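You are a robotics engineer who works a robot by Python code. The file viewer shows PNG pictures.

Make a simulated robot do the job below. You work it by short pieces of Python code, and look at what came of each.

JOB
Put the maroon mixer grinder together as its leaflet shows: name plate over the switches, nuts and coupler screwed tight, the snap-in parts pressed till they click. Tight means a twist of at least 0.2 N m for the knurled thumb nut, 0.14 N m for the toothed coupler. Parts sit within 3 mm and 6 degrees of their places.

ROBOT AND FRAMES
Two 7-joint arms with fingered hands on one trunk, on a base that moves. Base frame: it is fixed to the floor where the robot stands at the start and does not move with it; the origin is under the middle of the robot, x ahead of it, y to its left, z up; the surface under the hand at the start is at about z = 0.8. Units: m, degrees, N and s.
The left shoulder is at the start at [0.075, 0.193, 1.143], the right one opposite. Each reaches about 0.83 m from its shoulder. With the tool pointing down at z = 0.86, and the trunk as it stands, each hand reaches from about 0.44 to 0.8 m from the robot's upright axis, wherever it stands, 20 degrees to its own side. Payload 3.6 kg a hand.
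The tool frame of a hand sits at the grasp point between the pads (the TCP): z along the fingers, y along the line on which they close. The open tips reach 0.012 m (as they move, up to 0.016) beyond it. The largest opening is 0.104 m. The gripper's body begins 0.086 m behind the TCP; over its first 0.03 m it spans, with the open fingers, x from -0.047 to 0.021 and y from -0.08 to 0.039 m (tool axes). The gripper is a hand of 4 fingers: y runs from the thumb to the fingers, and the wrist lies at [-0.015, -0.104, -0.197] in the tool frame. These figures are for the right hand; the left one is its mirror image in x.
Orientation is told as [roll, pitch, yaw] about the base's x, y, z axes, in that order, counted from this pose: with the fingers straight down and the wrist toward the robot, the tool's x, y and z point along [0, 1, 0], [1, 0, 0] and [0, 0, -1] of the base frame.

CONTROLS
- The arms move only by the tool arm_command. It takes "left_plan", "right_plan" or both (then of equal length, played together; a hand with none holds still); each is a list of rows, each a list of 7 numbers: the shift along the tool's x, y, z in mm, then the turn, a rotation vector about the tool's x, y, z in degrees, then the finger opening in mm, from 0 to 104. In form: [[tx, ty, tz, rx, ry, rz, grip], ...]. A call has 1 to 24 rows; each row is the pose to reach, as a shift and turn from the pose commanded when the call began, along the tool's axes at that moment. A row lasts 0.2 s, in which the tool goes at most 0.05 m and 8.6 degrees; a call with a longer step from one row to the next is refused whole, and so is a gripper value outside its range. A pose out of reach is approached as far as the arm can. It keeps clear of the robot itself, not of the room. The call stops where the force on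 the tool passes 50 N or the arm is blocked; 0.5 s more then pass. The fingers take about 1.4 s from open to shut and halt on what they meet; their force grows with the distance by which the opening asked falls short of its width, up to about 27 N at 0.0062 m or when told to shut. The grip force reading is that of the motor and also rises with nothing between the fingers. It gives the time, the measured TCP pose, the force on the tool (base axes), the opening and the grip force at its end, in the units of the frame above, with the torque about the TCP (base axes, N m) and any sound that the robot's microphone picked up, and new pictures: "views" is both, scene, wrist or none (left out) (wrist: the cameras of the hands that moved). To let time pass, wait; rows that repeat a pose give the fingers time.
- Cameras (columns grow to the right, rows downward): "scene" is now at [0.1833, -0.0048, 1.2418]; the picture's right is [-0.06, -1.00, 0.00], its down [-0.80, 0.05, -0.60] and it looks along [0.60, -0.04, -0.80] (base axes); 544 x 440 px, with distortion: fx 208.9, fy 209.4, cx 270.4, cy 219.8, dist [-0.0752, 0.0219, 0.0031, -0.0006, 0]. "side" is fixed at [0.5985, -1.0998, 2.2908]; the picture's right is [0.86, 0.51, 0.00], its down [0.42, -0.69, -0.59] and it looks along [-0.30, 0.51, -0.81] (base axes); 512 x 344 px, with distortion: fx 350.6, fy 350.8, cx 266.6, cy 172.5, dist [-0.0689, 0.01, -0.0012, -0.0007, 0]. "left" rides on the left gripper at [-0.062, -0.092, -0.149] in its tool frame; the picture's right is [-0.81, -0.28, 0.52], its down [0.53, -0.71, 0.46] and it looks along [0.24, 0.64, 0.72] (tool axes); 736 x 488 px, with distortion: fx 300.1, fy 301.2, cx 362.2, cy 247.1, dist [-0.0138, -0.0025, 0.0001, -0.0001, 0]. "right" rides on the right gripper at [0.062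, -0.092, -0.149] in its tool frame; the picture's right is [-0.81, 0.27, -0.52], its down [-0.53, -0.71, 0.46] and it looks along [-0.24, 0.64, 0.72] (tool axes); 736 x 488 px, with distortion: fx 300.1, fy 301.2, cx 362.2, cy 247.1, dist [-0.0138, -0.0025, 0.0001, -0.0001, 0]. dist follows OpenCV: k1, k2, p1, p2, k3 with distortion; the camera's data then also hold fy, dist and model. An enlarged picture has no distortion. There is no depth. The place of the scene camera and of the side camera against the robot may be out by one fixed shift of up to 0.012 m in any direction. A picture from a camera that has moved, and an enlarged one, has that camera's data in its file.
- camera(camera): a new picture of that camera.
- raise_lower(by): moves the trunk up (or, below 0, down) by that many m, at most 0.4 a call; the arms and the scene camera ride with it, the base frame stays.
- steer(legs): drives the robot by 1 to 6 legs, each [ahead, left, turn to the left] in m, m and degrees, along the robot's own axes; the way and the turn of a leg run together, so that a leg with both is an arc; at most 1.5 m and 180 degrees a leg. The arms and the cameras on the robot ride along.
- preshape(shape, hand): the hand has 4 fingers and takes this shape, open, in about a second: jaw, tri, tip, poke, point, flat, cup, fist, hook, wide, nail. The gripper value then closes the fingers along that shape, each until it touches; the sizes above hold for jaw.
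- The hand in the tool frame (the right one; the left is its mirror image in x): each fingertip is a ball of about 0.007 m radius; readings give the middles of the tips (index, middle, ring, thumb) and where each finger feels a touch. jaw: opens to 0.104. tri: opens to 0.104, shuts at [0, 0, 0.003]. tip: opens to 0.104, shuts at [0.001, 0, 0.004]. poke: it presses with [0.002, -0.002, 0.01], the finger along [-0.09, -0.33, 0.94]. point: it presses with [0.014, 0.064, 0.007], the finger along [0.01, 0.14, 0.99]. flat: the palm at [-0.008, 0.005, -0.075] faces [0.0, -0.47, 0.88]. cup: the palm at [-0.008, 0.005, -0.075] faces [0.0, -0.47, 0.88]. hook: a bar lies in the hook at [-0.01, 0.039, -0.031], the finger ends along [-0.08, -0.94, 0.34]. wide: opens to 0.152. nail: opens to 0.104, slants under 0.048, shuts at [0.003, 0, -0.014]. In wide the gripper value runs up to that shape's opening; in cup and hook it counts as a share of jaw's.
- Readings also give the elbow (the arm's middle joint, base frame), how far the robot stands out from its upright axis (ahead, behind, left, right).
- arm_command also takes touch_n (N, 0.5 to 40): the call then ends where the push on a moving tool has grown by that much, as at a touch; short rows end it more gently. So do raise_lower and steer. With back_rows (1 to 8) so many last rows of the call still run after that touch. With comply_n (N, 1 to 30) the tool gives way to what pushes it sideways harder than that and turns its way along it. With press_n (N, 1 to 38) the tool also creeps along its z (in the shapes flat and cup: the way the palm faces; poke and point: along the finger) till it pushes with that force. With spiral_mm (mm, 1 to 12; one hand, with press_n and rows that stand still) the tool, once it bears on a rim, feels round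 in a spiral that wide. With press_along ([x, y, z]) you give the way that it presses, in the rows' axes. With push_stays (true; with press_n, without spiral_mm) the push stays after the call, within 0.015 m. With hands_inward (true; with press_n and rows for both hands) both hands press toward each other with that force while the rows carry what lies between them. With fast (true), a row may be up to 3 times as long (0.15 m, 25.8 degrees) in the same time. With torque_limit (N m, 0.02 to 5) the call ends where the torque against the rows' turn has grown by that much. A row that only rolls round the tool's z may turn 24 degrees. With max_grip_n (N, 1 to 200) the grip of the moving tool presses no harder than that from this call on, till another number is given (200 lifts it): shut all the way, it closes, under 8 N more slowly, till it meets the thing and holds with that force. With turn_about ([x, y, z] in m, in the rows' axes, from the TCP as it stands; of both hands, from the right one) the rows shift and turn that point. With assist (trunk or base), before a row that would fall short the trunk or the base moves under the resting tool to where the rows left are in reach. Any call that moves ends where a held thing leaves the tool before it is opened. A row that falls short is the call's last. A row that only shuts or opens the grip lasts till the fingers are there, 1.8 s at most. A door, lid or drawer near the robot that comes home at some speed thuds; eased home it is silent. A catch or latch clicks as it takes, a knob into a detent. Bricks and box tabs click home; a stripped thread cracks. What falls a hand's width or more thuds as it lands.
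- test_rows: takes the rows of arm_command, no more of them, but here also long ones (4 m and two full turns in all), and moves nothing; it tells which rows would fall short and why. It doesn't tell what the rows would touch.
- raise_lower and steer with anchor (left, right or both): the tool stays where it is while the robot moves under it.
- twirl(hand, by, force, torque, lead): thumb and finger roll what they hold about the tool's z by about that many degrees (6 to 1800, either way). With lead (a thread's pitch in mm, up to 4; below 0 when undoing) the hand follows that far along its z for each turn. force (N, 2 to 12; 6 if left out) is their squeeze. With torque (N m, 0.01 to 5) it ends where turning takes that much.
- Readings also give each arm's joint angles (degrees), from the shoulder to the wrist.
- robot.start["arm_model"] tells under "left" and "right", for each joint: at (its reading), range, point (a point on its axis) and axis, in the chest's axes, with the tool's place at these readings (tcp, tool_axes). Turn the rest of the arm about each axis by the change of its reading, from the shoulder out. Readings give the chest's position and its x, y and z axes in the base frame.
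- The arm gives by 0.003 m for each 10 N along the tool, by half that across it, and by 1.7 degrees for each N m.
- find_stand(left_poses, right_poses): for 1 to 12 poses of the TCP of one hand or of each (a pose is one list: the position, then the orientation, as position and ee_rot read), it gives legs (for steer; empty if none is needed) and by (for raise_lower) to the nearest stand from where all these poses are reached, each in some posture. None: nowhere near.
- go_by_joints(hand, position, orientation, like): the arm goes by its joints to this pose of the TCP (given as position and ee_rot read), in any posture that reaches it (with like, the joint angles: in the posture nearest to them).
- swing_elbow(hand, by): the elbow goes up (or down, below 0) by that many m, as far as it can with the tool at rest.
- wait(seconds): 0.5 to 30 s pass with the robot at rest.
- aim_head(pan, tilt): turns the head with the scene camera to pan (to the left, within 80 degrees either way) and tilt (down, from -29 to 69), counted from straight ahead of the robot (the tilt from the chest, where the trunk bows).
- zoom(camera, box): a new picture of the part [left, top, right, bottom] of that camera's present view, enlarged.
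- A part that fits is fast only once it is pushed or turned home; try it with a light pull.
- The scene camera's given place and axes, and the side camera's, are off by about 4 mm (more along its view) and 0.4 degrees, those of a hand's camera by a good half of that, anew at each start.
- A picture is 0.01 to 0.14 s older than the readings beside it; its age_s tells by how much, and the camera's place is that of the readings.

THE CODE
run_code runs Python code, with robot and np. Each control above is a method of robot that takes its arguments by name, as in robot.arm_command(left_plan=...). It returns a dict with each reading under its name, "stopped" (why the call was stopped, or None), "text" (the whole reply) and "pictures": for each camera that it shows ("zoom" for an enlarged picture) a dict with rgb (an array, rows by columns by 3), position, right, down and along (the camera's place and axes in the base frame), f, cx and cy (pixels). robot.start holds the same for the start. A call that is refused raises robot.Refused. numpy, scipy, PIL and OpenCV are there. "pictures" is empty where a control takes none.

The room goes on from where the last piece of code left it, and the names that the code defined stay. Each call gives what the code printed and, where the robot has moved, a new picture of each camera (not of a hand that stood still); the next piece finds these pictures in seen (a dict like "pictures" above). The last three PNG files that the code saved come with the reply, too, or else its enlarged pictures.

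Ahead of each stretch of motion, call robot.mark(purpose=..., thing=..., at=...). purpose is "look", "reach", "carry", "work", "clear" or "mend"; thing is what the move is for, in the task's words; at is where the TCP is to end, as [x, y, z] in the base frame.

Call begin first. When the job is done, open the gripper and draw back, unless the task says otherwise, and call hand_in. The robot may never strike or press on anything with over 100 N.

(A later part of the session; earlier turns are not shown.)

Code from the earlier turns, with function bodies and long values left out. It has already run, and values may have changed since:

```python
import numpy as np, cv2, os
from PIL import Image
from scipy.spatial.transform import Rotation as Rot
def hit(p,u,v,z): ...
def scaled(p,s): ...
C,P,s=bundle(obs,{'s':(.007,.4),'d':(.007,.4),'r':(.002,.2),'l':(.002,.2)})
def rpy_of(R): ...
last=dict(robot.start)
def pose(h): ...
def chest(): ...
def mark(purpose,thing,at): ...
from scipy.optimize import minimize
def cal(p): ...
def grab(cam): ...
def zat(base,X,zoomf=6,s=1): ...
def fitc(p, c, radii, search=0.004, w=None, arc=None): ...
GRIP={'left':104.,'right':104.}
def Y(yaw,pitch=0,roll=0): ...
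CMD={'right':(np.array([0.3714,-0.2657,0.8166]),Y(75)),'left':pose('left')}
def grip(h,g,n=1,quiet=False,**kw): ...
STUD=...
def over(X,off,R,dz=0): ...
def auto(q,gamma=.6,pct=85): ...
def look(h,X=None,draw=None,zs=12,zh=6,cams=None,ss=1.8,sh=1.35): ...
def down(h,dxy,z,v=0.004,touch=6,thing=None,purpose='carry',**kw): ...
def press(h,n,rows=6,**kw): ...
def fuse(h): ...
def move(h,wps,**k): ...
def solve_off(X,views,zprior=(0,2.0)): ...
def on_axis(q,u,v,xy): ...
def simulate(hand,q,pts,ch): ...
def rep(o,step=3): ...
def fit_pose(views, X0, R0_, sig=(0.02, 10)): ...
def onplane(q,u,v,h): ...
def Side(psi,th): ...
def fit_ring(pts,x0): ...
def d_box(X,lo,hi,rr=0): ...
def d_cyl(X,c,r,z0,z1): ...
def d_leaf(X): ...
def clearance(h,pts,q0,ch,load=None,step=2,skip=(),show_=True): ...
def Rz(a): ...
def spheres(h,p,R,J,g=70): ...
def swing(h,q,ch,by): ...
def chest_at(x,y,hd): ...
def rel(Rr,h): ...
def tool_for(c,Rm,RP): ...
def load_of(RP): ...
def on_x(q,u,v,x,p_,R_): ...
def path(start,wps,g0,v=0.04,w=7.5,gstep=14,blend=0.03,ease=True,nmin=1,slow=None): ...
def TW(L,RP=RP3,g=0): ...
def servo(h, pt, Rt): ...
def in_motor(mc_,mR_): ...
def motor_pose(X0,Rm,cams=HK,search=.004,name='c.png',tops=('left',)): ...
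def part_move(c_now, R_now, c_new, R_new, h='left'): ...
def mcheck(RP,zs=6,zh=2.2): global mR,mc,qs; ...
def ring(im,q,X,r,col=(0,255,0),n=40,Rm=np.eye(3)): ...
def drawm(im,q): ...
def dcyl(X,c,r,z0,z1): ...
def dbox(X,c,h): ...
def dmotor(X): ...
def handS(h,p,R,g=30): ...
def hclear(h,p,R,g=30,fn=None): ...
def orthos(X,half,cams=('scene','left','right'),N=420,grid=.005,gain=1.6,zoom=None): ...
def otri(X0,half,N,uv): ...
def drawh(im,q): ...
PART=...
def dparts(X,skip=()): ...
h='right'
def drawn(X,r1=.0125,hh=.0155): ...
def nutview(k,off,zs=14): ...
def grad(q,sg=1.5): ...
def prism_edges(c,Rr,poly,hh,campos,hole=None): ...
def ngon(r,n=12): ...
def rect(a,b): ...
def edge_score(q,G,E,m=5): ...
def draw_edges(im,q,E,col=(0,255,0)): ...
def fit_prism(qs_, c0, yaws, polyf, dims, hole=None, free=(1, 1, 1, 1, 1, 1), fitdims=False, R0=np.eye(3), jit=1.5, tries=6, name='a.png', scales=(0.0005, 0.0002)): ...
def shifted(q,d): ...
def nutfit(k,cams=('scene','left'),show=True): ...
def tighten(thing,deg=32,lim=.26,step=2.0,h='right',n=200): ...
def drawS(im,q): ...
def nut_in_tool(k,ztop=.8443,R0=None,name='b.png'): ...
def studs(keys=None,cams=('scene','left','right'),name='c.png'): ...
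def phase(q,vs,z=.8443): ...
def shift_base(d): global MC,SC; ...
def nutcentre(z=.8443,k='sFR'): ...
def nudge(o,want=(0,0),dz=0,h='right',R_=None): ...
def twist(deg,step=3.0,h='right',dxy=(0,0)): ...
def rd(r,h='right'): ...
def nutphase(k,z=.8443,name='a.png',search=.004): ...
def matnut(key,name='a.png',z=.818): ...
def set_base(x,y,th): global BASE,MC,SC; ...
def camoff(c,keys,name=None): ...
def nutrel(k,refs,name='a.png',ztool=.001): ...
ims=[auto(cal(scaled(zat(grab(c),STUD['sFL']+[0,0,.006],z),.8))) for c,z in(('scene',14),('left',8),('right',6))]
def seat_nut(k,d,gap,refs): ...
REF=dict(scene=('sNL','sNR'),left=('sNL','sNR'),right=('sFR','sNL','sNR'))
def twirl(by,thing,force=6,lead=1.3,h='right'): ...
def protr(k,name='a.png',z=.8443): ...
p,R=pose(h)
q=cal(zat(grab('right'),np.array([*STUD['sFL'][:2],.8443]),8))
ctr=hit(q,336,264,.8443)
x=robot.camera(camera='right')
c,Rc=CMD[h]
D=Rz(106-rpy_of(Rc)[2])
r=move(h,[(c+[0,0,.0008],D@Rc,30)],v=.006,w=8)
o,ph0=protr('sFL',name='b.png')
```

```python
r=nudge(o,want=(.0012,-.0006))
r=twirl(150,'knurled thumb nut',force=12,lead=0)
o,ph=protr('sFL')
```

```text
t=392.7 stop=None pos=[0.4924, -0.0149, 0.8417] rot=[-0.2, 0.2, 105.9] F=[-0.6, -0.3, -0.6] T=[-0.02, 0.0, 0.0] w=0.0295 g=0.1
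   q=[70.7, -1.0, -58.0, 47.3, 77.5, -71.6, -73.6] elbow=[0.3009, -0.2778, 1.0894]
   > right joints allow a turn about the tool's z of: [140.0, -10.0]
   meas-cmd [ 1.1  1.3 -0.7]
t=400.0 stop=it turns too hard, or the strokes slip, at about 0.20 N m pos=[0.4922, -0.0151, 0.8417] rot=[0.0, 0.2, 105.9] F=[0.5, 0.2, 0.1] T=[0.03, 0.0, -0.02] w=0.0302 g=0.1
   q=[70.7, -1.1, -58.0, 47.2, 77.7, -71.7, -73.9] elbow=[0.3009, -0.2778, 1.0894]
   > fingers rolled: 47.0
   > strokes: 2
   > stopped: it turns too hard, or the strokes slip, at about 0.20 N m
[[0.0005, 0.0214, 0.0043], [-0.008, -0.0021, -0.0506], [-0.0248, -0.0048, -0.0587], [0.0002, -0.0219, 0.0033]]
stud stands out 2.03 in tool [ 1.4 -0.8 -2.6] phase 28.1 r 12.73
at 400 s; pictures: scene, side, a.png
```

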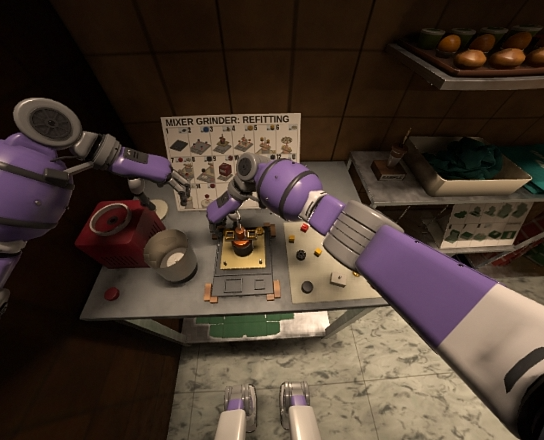

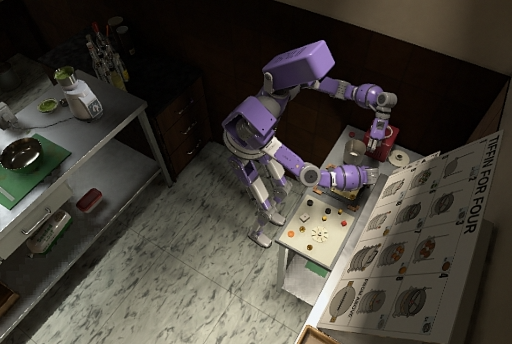

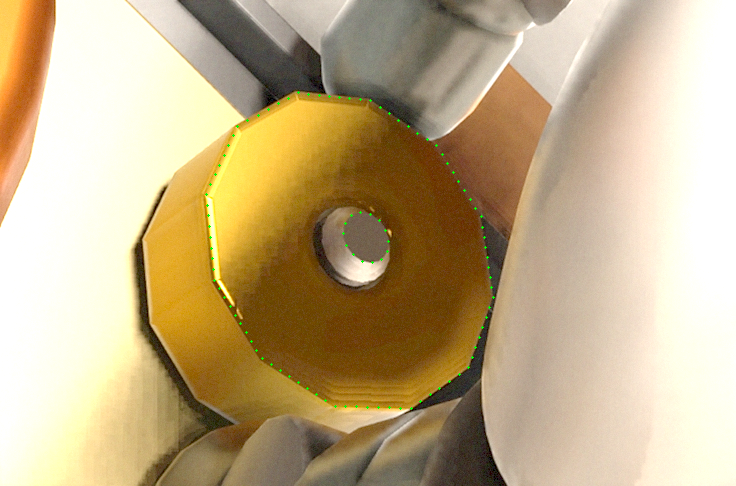

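```python
def YT(a,b): return Y(a)@Rot.from_euler('y',b,degrees=True).as_matrix()
for a in (65,72,78,84,90): print(a,[ (lambda c:(int(c[0]*1000),c[1]))(hclear(h,[*STUD['sNL'][:2],.8435],YT(a,b),28)) for b in (0,-5,-8)])
for a in (125,135,145,155,165): print(a,[ (lambda c:(int(c[0]*1000),c[1]))(hclear(h,[*STUD['sNR'][:2],.8435],YT(a,b),28)) for b in (0,-5,-8)])
del PART['nutFR']
c,Rc=CMD[h]; t=np.array([*P['nutMR'][:2],.8186]); R_=YT(50,-6)
W=[(c+[.002,0,.036],Rc,33),(np.array([.52,-.07,.885]),Y(100),35),(np.array([.515,-.2,.885]),Y(85),37),(np.array([t[0],t[1],.88]),R_,37),(t+[0,0,.014],R_,37),(t,R_,37)]
kw=dict(slow=[.6,1,1,1,.6,.3],blend=.018)
pts=path(CMD[h],W,GRIP[h],**kw); print(len(pts),[int(hclear(h,pp,RR,gg)[0]*1000) for pp,RR,gg in pts])
mark('reach','knurled thumb nut',t)
r=move(h,W,**kw)
o=matnut('nutMR')
o_=studs(cams=('scene','left'),name='b.png')
```

```text
65 [(2, 'mcp'), (6, 'ringt'), (7, 'ringt')]
72 [(4, 'ringt'), (6, 'ringt'), (7, 'ringt')]
78 [(4, 'palm'), (6, 'ringt'), (8, 'ringt')]
84 [(3, 'palm'), (7, 'ringt'), (9, 'ringt')]
90 [(2, 'palm'), (7, 'ringt'), (10, 'ringt')]
125 [(2, 'ringf'), (5, 'ringf'), (7, 'ringf')]
135 [(4, 'ringt'), (7, 'ringt'), (9, 'ringt')]
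145 [(5, 'ringt'), (8, 'ringt'), (11, 'ringt')]
155 [(8, 'ringt'), (11, 'ringt'), (13, 'ringt')]
165 [(4, 'thenar'), (9, 'thenar'), (11, 'thenar')]
18 [25, 28, 35, 37, 40, 51, 70, 93, 123, 156, 191, 227, 265, 293, 296, 297, 298, 299]
t=404.0 stop=None pos=[0.4271, -0.4509, 0.8181] rot=[-5.9, -0.2, 50.2] F=[-0.8, 0.6, 1.8] T=[0.0, 0.01, 0.01] w=0.0372 g=0.0
   q=[26.3, 64.3, -31.5, 93.4, 86.0, -39.3, -49.4] elbow=[0.0888, -0.5813, 1.1161]
   > right_touch: [[0.0032, 0.0276, 0.0124], -, -, [0.0021, -0.0289, 0.0117]]
   > right joints allow a turn about the tool's z of: [280.0, -150.0]
   meas-cmd [-0.3 -2.6 -0.5]
nut in tool [0.4 4.2 0.1]
scene {'sFL': (-2.1, -1.6), 'sFR': (-2.3, -3.0), 'sNL': (-1.9, -2.3), 'sNR': (-2.5, -2.0)}
left {'sFL': (-1.8, -0.7), 'sFR': (-2.2, -1.0), 'sNL': (-1.6, 0.0), 'sNR': (-2.5, -0.0)}
at 404 s; pictures: scene, right, side, a.png, b.png
```

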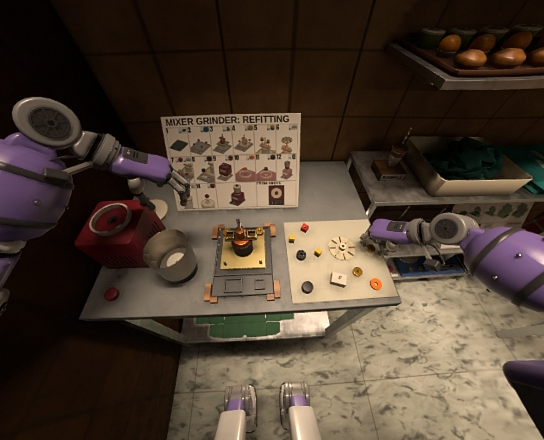

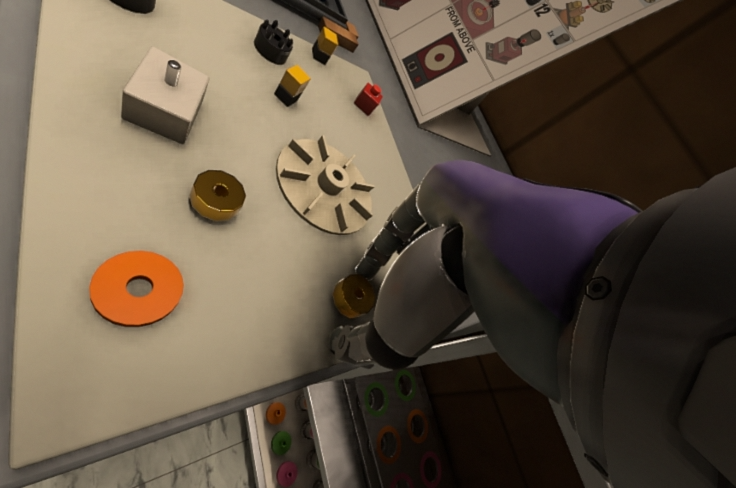

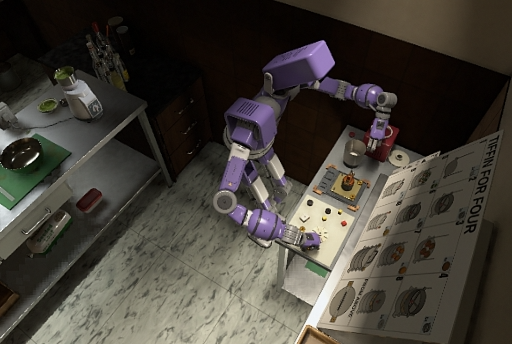

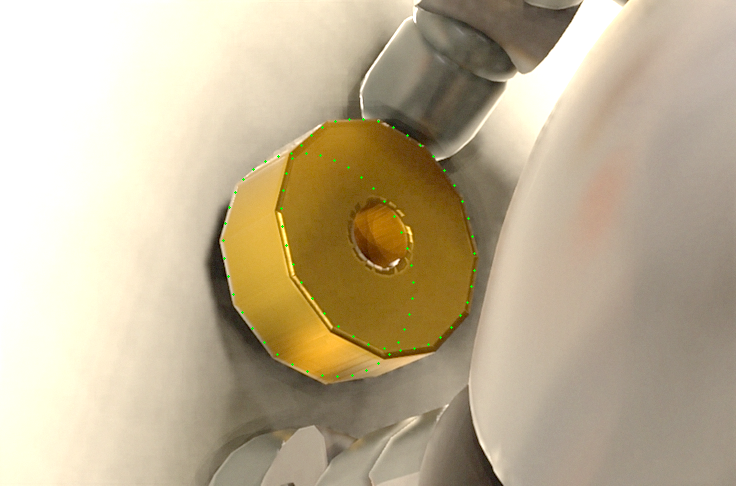

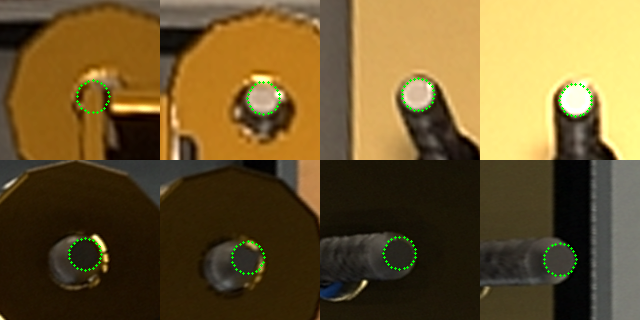

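```python
set_base(BASE[0]-.0018,BASE[1]-.0022,BASE[2]-.45); print(BASE)
p,R=pose(h); c,Rc=CMD[h]; d=R@np.array([0,.004,0]); d[2]=.0008
r=move(h,[(c+d,Rc,31)],v=.005,quiet=True)
r=grip(h,0,max_grip_n=8,quiet=True); rd(r)
o=matnut('nutMR',name='b.png')
R1=YT(80,-6); t=over(STUD['sNL']+[0,0,.0108+.004],o,R1)
c,Rc=CMD[h]
W=[(c+[0,0,.008],Rc,0),(np.array([c[0]-.005,c[1]+.005,.88]),Rc,0),(np.array([.352,-.19,.884]),YT(75,-6),0),(np.array([.352,-.04,.882]),YT(80,-6),0),(t+[-.006,0,.012],R1,0),(t,R1,0)]
kw=dict(slow=[.25,.8,1,1,.6,.15],blend=.015)
pts=path(CMD[h],W,0,**kw); print(len(pts),[int(hclear(h,pp,RR,25)[0]*1000) for pp,RR,gg in pts])
o2=clearance(h,pts,np.array(last['right_joint angles']),chest(),show_=False,skip=('motor',))
```

```text
[ 0.4413 -0.0666  0.1   ]
t 406.6 stop None pos [ 0.4309 -0.4473  0.8187] yaw 50.2 Ftool [ 0.4 -0.2 -0.1] Tz 0.0 w 0.0001 g 8.2
   tips [0.0018, 0.0032, 0.0039] [-0.0002, -0.0069, 0.0026] touch None 
nut in tool [ 1.6 -7.1  0.5]
19 [296, 293, 287, 253, 216, 179, 145, 114, 90, 62, 40, 38, 39, 35, 24, 14, 10, 9, 8]
  min: wall/pip@16 326, back/ringf@0 387, leaf/ringf@18 200, housing/pip@18 157, jar/pip@18 15, table/pip@0 43, trunk/@13 144 | margin 19 err 0.1
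at 407 s; pictures: scene, right, side, b.png
```

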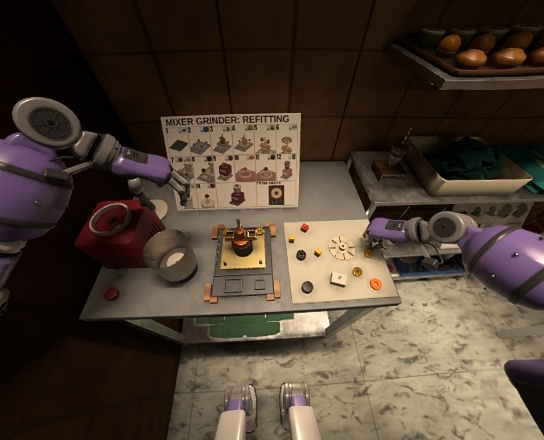

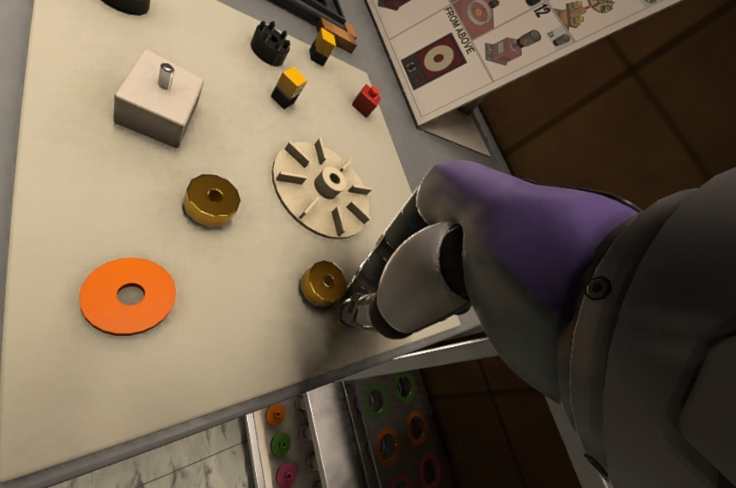

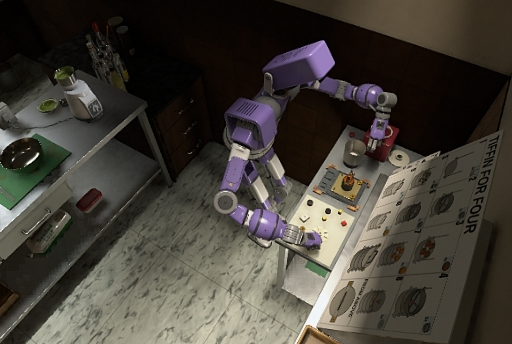

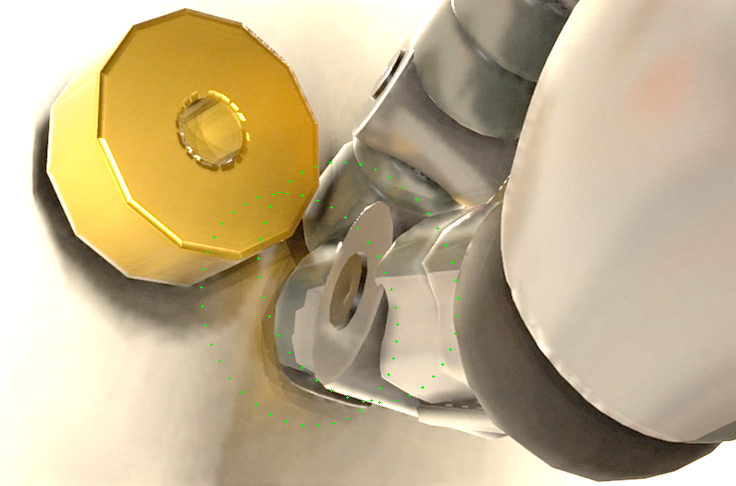

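```python
q=cal(zat(grab('right'),np.array([*P['nutMR'][:2],.818]),6)); X=hit(q,212,130,.818); q=cal(zat(grab('right'),X,6)); X=fitc(q,X,[.0123],.003); p,R=pose(h); print(X,R.T@(X-p))
P['nutMR']=X.copy()
c,Rc=CMD[h]; o=R.T@(X-p); d=R@np.array([o[0]-.0005,o[1]+.0003,0]); d[2]=0; b=R@np.array([-.002,0,0]); b[2]=0
mark('mend','knurled thumb nut',c+d)
r=move(h,[(c+b,Rc,14),(c+b+d*.1,Rc,38),(c+d,Rc,36)],v=.008,blend=.001,gstep=12)
def nut_fit_tool(g,name='a.png',r0=.0125):
    q=cal(zat(grab('right'),g,7)); X=fitc(q,g,[.0123,.0034],.004); p,R=pose('right'); G=grad(q,2.0); best_=[]
    for ph in np.arange(0,30,5.):
        f=lambda x:-edge_score(q,G,prism_edges(X+x[:3]/1000,Rz(ph+x[3]),ngon(.0126),.0108,q['position'],.0034),m=8)
        s=minimize(f,np.zeros(4),method='Nelder-Mead',options=dict(xatol=.02,fatol=1e-5,maxfev=250,initial_simplex=np.vstack([np.zeros(4),np.diag([.4,.4,.4,2])]))); best_.append((s.fun,ph+s.x[3],s.x))
    f,ph,d=min(best_,key=lambda a:a[0]); X=X+d[:3]/1000
    X=q['position']+(X-q['position'])*(g[2]-q['position'][2])/(X[2]-q['position'][2])
    im=auto(q); draw_edges(im,q,prism_edges(X,Rz(ph),ngon(.0126),.0108,q['position'],.0034)); Image.fromarray(im).save(name)
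    o=R.T@(X-p); print('nut in tool',np.round(o*1000,1),'phase',round(ph%30,1)); return o,ph%30
o,ph=nut_fit_tool(P['nutMR']); print(r['right_fingertips'])
```

```text
[ 0.4122 -0.4343  0.818 ] [ 0.0227 -0.002  -0.0016]
t=410.4 stop=None pos=[0.4103, -0.4357, 0.8192] rot=[-5.9, -0.1, 50.2] F=[-0.2, -0.5, 0.2] T=[0.01, 0.0, -0.01] w=0.036 g=0.1
   q=[23.3, 66.4, -31.8, 99.0, 81.8, -36.6, -43.2] elbow=[0.0798, -0.5872, 1.1282]
   > right joints allow a turn about the tool's z of: [280.0, -160.0]
   meas-cmd [-2.8 -1.5  0.4]
nut in tool [-3.1  2.8  1.5] phase 1.1
[[-0.0006, 0.0249, 0.0037], [-0.0092, -0.0032, -0.047], [-0.0254, -0.0067, -0.0545], [-0.0002, -0.0263, 0.0023]]
at 410 s; pictures: scene, right, side, a.png
```

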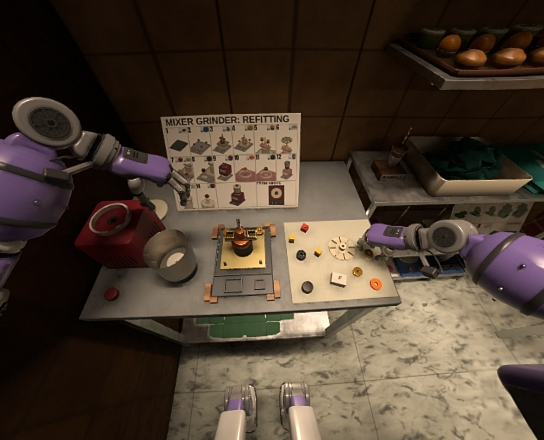

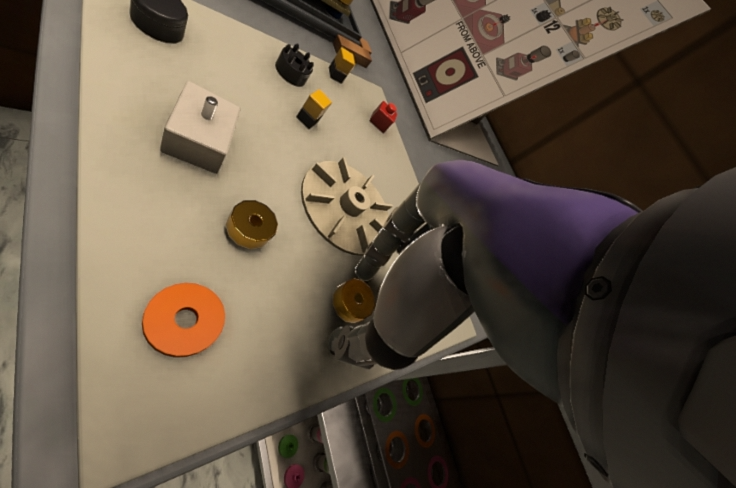

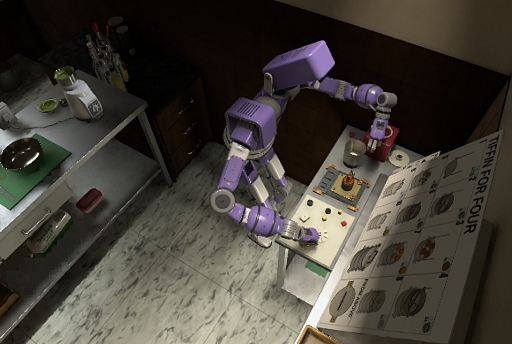

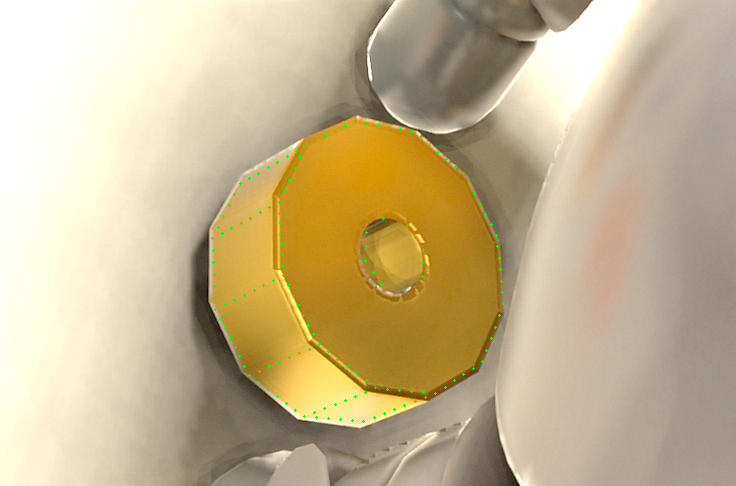

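```python
r=nudge(o,want=(0,0.0005),dz=0)
o,ph=nut_fit_tool(P['nutMR'])
```

```text
t=410.8 stop=None pos=[0.4152, -0.4345, 0.82] rot=[-5.9, -0.2, 50.2] F=[0.4, 0.1, -0.5] T=[0.0, 0.01, -0.01] w=0.036 g=0.0
   q=[24.2, 65.6, -31.9, 98.3, 81.7, -37.4, -43.4] elbow=[0.0859, -0.5862, 1.1232]
   > right joints allow a turn about the tool's z of: [280.0, -160.0]
   meas-cmd [-0.3  0.6  1. ]
nut in tool [ 1.  -3.7  1.9] phase 1.5
at 411 s; pictures: scene, right, side, a.png
```

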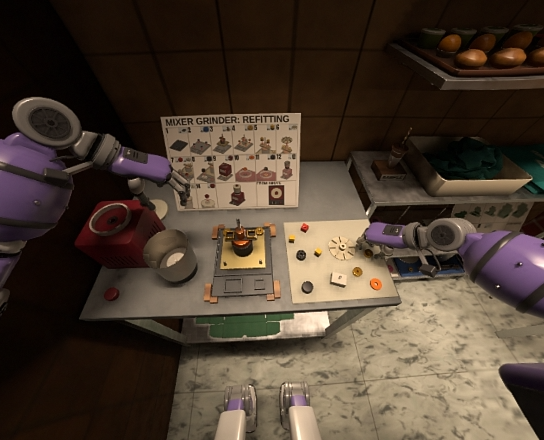

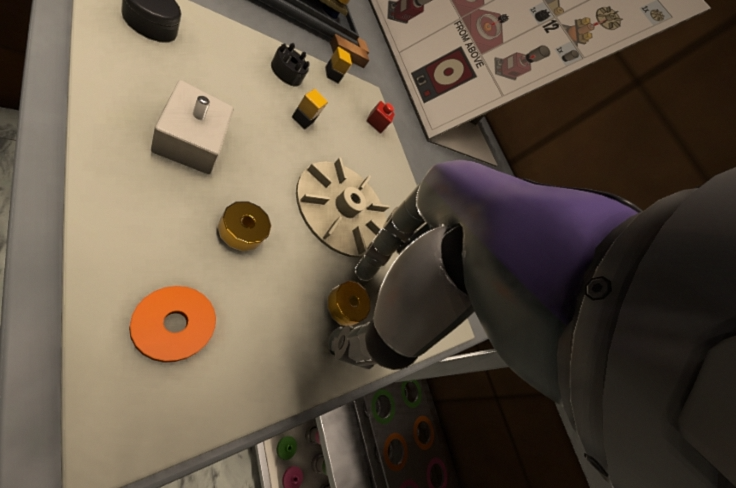

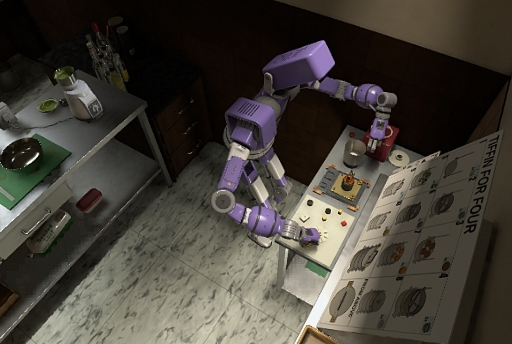

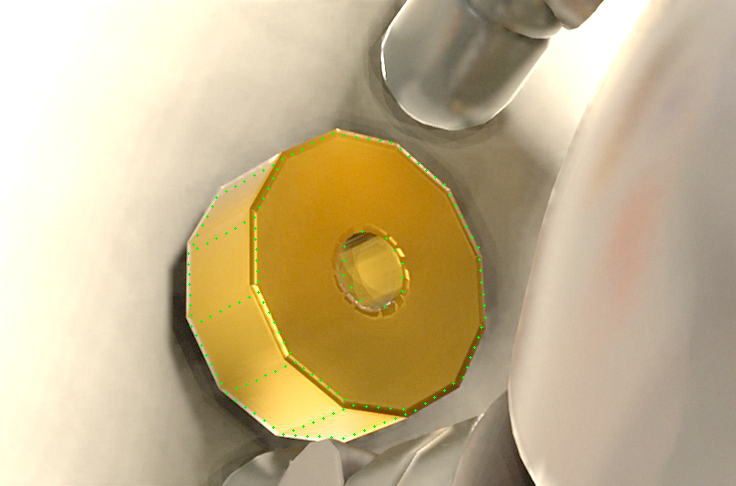

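```python
r=nudge(o,want=(0,-0.0002),dz=-.0004)
o,ph=nut_fit_tool(P['nutMR'])
if abs(o[0]+.0001)<.0011 and abs(o[1])<.002:
    r=grip(h,0,max_grip_n=7,quiet=True); rd(r)
    o,ph=nut_fit_tool(P['nutMR'],name='b.png')
```

```text
t=411.7 stop=None pos=[0.4115, -0.4392, 0.819] rot=[-5.9, -0.2, 50.2] F=[-0.2, 0.4, 0.0] T=[0.0, -0.01, -0.02] w=0.036 g=0.1
   q=[23.4, 66.2, -31.6, 98.3, 82.6, -36.8, -44.3] elbow=[0.0817, -0.5893, 1.1275]
   > right joints allow a turn about the tool's z of: [280.0, -160.0]
   meas-cmd [-0.9 -2.2  0.1]
nut in tool [0.6 4.2 1. ] phase 1.0
at 412 s; pictures: scene, right, side, a.png
```

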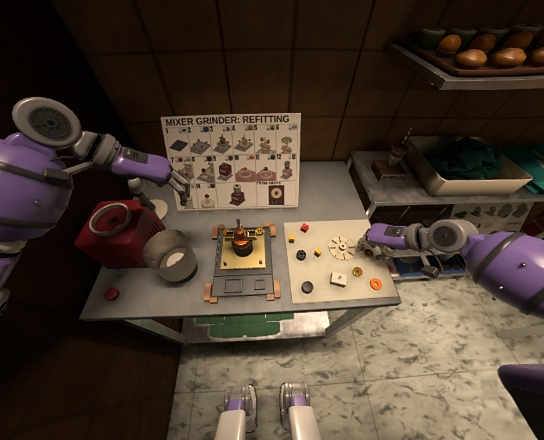

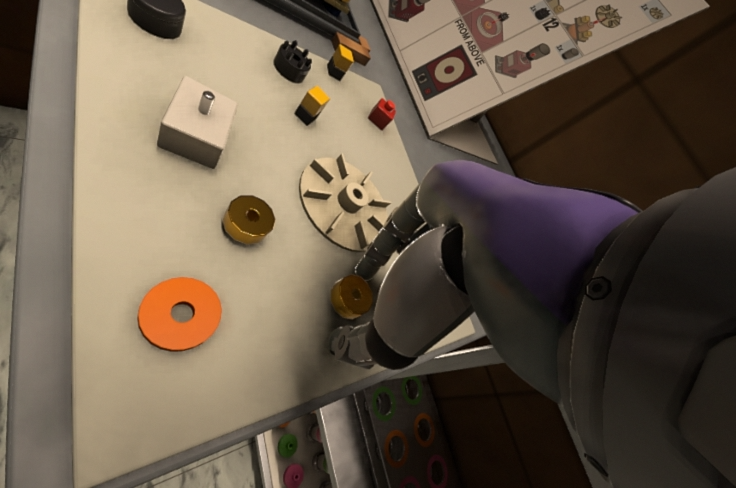

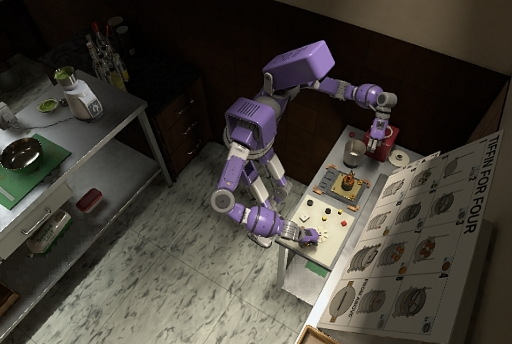

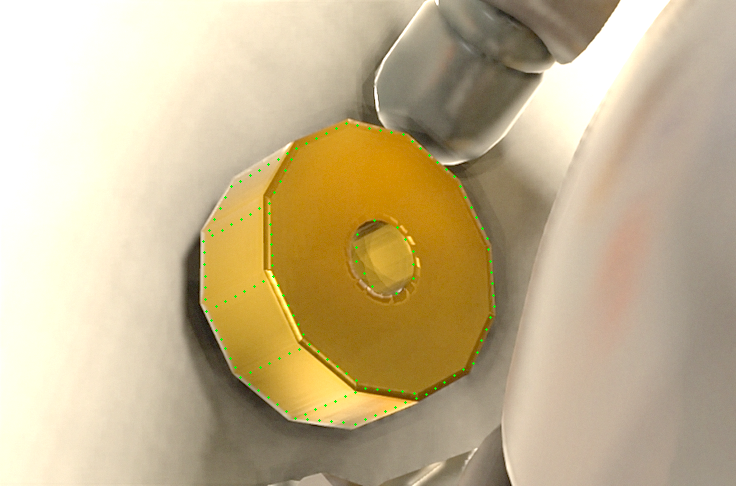

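```python
p,R=pose(h); c,Rc=CMD[h]; d=R@np.array([.0002,.0012,0]); d[2]=.0004
r=move(h,[(c+d,Rc,31)],v=.005)
o,ph=nut_fit_tool(P['nutMR']); print(r['right_fingertips'])
if abs(o[0]-.0002)<.0012 and abs(o[1])<.0028 and 'right_touch' not in r['text']:
    r=grip(h,0,max_grip_n=7,quiet=True); rd(r)
    o,ph=nut_fit_tool(P['nutMR'],name='b.png')
```

```text
t=412.3 stop=None pos=[0.4134, -0.4368, 0.818] rot=[-5.9, -0.2, 50.2] F=[0.4, 0.0, 0.7] T=[-0.01, -0.01, 0.06] w=0.0306 g=0.0
   q=[23.5, 66.1, -31.7, 98.4, 82.3, -36.9, -43.9] elbow=[0.081, -0.5871, 1.1229]
   > right joints allow a turn about the tool's z of: [280.0, -160.0]
   meas-cmd [ 0.6 -0.3 -1.3]
nut in tool [ 0.3  2.3 -0. ] phase 0.7
[[-0.0002, 0.0209, 0.0043], [-0.0089, -0.0052, -0.0473], [-0.0252, -0.0067, -0.056], [0.0003, -0.023, 0.003]]
t 413.6 stop None pos [ 0.4134 -0.4369  0.818 ] yaw 50.2 Ftool [-0.8  0.  -0.6] Tz -0.02 w 0.0182 g 3.3
   tips [-0.0002, 0.0206, 0.0038] [0.0001, -0.0136, 0.0032] touch [[0.0027, 0.015, 0.0031], None, None, [0.0018, -0.0085, 0.0037]] 
nut in tool [ 3.   5.  -0.3] phase 19.0
at 414 s; pictures: scene, right, side, a.png, b.png
```

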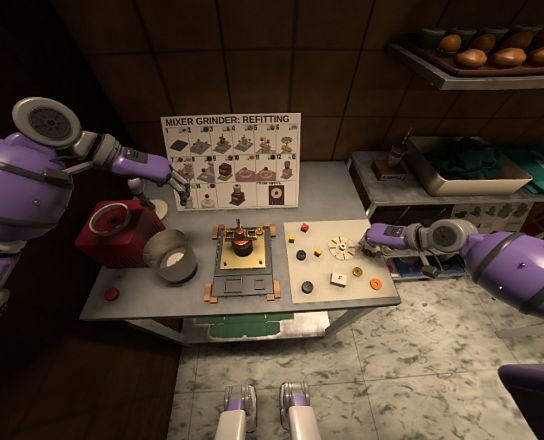

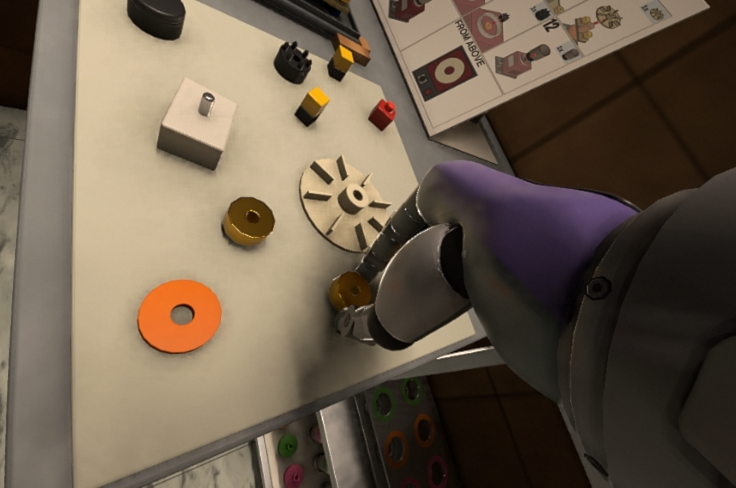

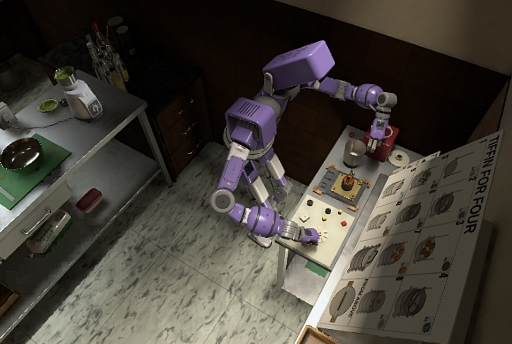

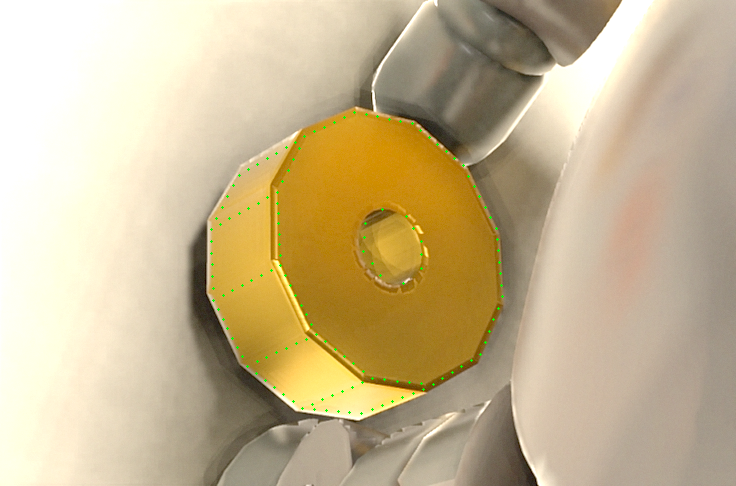

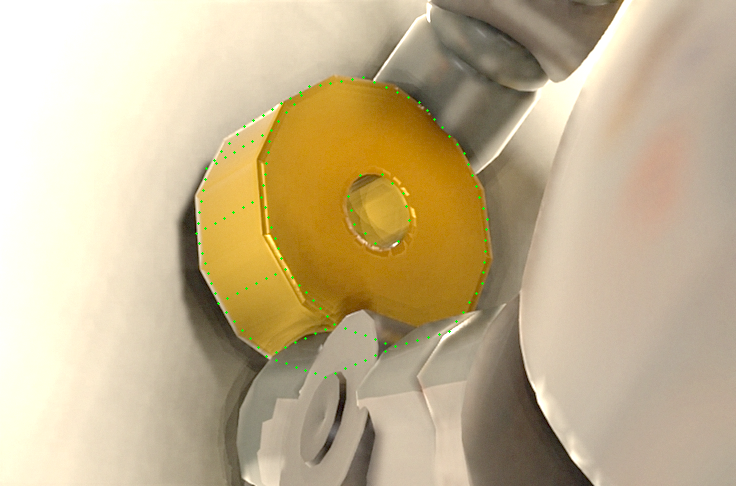

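```python
NUT=(.0124,.0108)
p,R=pose(h); c,Rc=CMD[h]
X=p+R@np.array([.0036,.0038,-.002]); P['nutMR']=np.array([X[0],X[1],.8205])
R_=Y(34); t=X-R_@np.array([.0008,-.0003,0]); t=t+(c-p)*.5; t[2]=c[2]+.0002
mark('mend','knurled thumb nut',t)
r=move(h,[(c,Rc,35),(t,R_,35)],v=.004,w=5,blend=.0005,hold=1)
o,ph=nut_fit_tool(P['nutMR']); print(r['right_fingertips'])
```

```text
t=416.3 stop=None pos=[0.4143, -0.4329, 0.818] rot=[0.1, 0.1, 33.9] F=[0.2, -0.2, -0.4] T=[0.04, -0.01, 0.01] w=0.0339 g=0.1
   q=[21.8, 65.2, -30.2, 100.6, 70.5, -35.9, -17.6] elbow=[0.0772, -0.5848, 1.1202]
   > right joints allow a turn about the tool's z of: [260.0, -170.0]
   meas-cmd [ 0.9 -1.  -1.3]
nut in tool [ 1.2 -2.7 -2.5] phase 7.5
[[0.0001, 0.0247, 0.004], [-0.009, -0.0038, -0.0472], [-0.0248, -0.007, -0.0569], [0.0, -0.026, 0.003]]
at 416 s; pictures: scene, right, side, a.png
```

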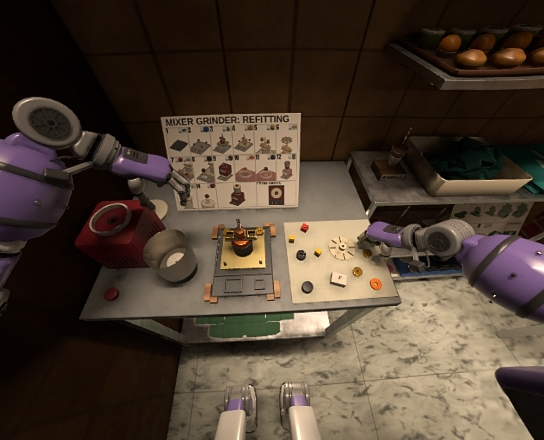

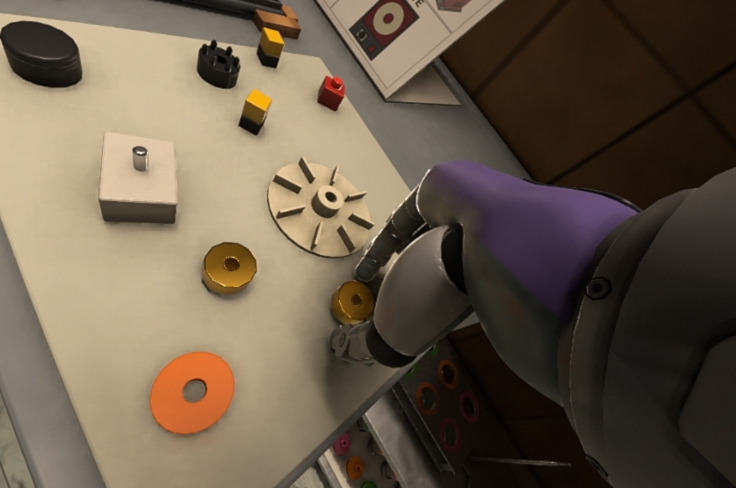

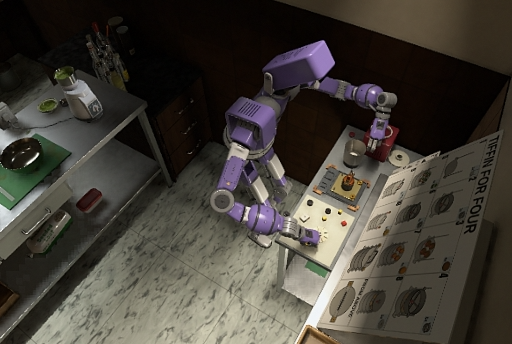

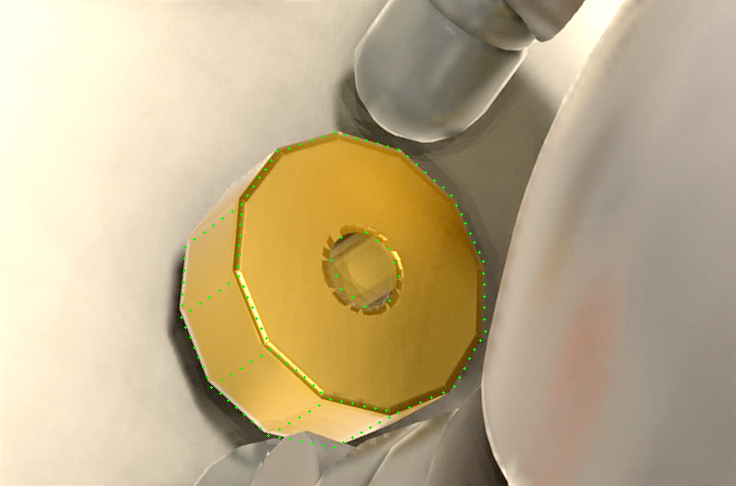

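```python
r=grip(h,0,max_grip_n=8,quiet=True); rd(r)
o,ph=nut_fit_tool(P['nutMR'])
```

```text
t 417.8 stop None pos [ 0.4144 -0.4329  0.818 ] yaw 34.0 Ftool [-0.1  0.1 -0.2] Tz 0.0 w 0.0178 g 8.1
   tips [0.0005, 0.0148, 0.0042] [-0.0003, -0.0187, 0.0033] touch [[0.0011, 0.0109, 0.0041], None, None, [0.0001, -0.0124, 0.0032]] 
nut in tool [ 1.6 -2.5 -2.5] phase 11.0
at 418 s; pictures: scene, right, side, a.png
```

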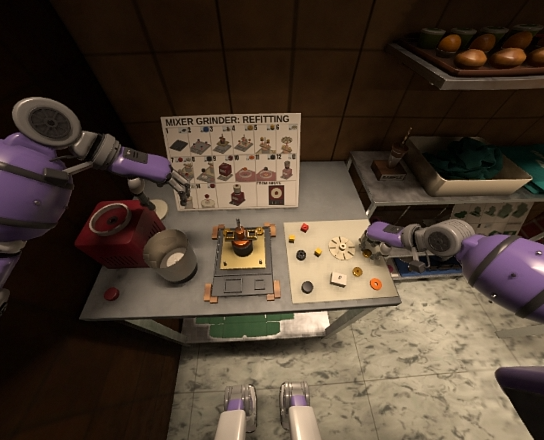

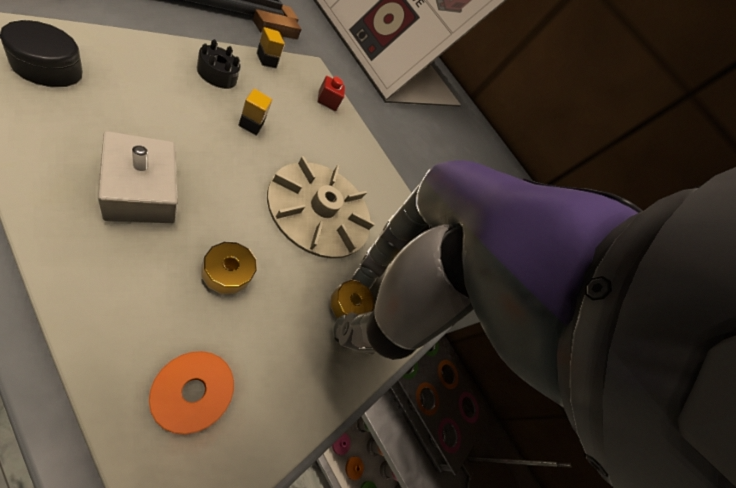

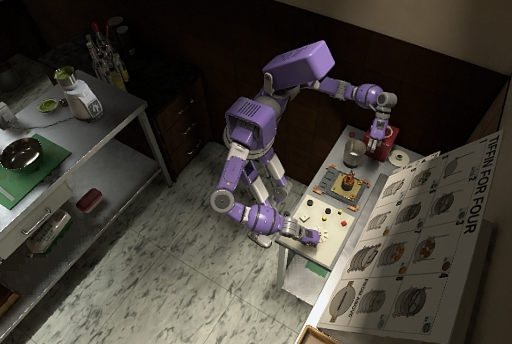

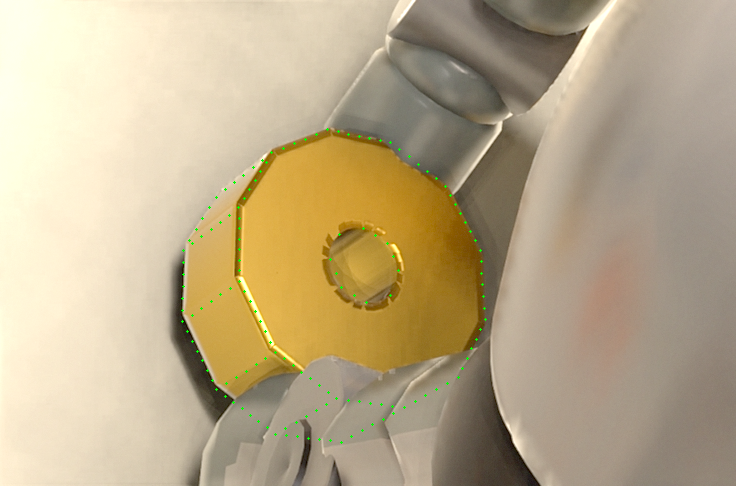

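```python
off=np.array([.0013,-.002,-.0017]); R1=Y(78); t=over(STUD['sNL']+[0,0,.0108+.0065],off,R1)
c,Rc=CMD[h]
W=[(c+[0,0,.008],Rc,0),(np.array([c[0]-.005,c[1]+.005,.88]),Rc,0),(np.array([.352,-.19,.884]),Y(68),0),(np.array([.352,-.04,.882]),Y(78),0),(t+[-.005,0,.011],R1,0),(t,R1,0)]
kw=dict(slow=[.25,.8,1,1,.6,.15],blend=.015)
pts=path(CMD[h],W,0,**kw); cl=[int(hclear(h,pp,RR,25)[0]*1000) for pp,RR,gg in pts]; print(len(pts),cl); assert min(cl)>=2
mark('carry','knurled thumb nut',t); del PART['nutMR']
r=move(h,W,**kw)
REF=dict(scene=('sFR','sNR'),left=('sFL','sNR'))
tp,bt=nutrel('sNL',REF,ztool=-.0017)
qs=look(h,np.array([.425,-.025,.90]),None,zs=10,zh=6,cams=('left',),sh=1.2) if False else None
ims=[auto(cal(scaled(zat(grab(c),np.array([.415,-.025,.89]),z),1.0))) for c,z in(('scene',8),('left',4.5))]
Image.fromarray(np.hstack([cv2.resize(i,(int(i.shape[1]*488/i.shape[0]),488)) for i in ims])).save('b.png')
```

```text
18 [289, 287, 280, 243, 204, 166, 130, 99, 76, 45, 32, 30, 31, 22, 8, 3, 1, 1]
Traceback (most recent call last):
  File "code168", line 5, in <module>
    pts=path(CMD[h],W,0,**kw); cl=[int(hclear(h,pp,RR,25)[0]*1000) for pp,RR,gg in pts]; print(len(pts),cl); assert min(cl)>=2
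                                                                                                                    ^^^^^^^^^^
AssertionError
at 418 s; pictures: none, as the robot has not moved
```

```python
for a in (72,78,84,90): print(a,[(lambda c:(round(c[0]*1000,1),c[1]))(hclear(h,over(STUD['sNL']+[0,0,dz],off,YT(a,-3)),YT(a,-3),25)) for dz in (.017,.008,.002,-.003)])
R1=YT(84,-3); t=over(STUD['sNL']+[0,0,.0108+.0065],off+[0,0,0],R1); t[:2]-=(R1[:2,2]*.012)
W=[(c+[0,0,.008],Rc,0),(np.array([c[0]-.005,c[1]+.005,.88]),Rc,0),(np.array([.352,-.19,.884]),YT(72,-2),0),(np.array([.352,-.04,.882]),R1,0),(t+[-.005,0,.011],R1,0),(t,R1,0)]
pts=path(CMD[h],W,0,**kw); cl=[int(hclear(h,pp,RR,25)[0]*1000) for pp,RR,gg in pts]; print(len(pts),cl); assert min(cl)>=3
mark('carry','knurled thumb nut',t); del PART['nutMR']
r=move(h,W,**kw)
REF=dict(scene=('sFR','sNR'),left=('sFL','sNR'))
tp,bt=nutrel('sNL',REF,ztool=-.0017)
def multi(X,cz,name='b.png',H=488):
    ims=[zat(grab(c),np.array(X),z) for c,z in cz]; ims=[auto(cal(q)) for q in ims if q is not None]
    Image.fromarray(np.hstack([cv2.resize(i,(int(i.shape[1]*H/i.shape[0]),H)) for i in ims])).save(name)
multi([.415,-.025,.89],(('scene',8),('left',4.5)))
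```

```text
72 [(1.5, 'ringt'), (1.5, 'ringt'), (2.4, 'ringt'), (5.2, 'ringt')]
78 [(3.0, 'ringt'), (3.0, 'ringt'), (3.9, 'ringt'), (5.5, 'ringt')]
84 [(5.2, 'ringt'), (5.2, 'ringt'), (4.7, 'ringt'), (4.7, 'ringt')]
90 [(7.2, 'palm'), (5.3, 'ringt'), (4.6, 'ringt'), (4.6, 'ringt')]
18 [289, 287, 280, 243, 204, 166, 130, 100, 75, 45, 35, 35, 37, 27, 12, 7, 6, 5]
t=421.7 stop=None pos=[0.3947, -0.0151, 0.8608] rot=[-3.0, 0.0, 84.0] F=[-0.2, 0.0, -0.5] T=[0.01, -0.01, 0.01] w=0.0177 g=7.6
   q=[52.9, 14.3, -58.7, 97.0, 50.0, -67.7, -25.2] elbow=[0.2329, -0.3629, 1.0183]
   > right_touch: [[0.0015, 0.0108, 0.0036], -, -, [0.0001, -0.0134, 0.0033]]
   > right joints allow a turn about the tool's z of: [100.0, -90.0]
   meas-cmd [ 1.5  0.7 -1.6]
   scene [[2.4, -2.2], [-4.2, -3.2]]
   left [[-0.4, 1.9], [-2.1, -0.1]]
prism [ 0.3935 -0.0155  0.8623] rpy [-0.2 -7.9 17.7] dims [12.4 10.8] score 2.53
top-stud [ 1.3  2.1 15.6] bottom [2.7 2.6 4.9] in tool [ 1.  -0.6 -1.5]
at 422 s; pictures: scene, right, side, a.png, b.png
```

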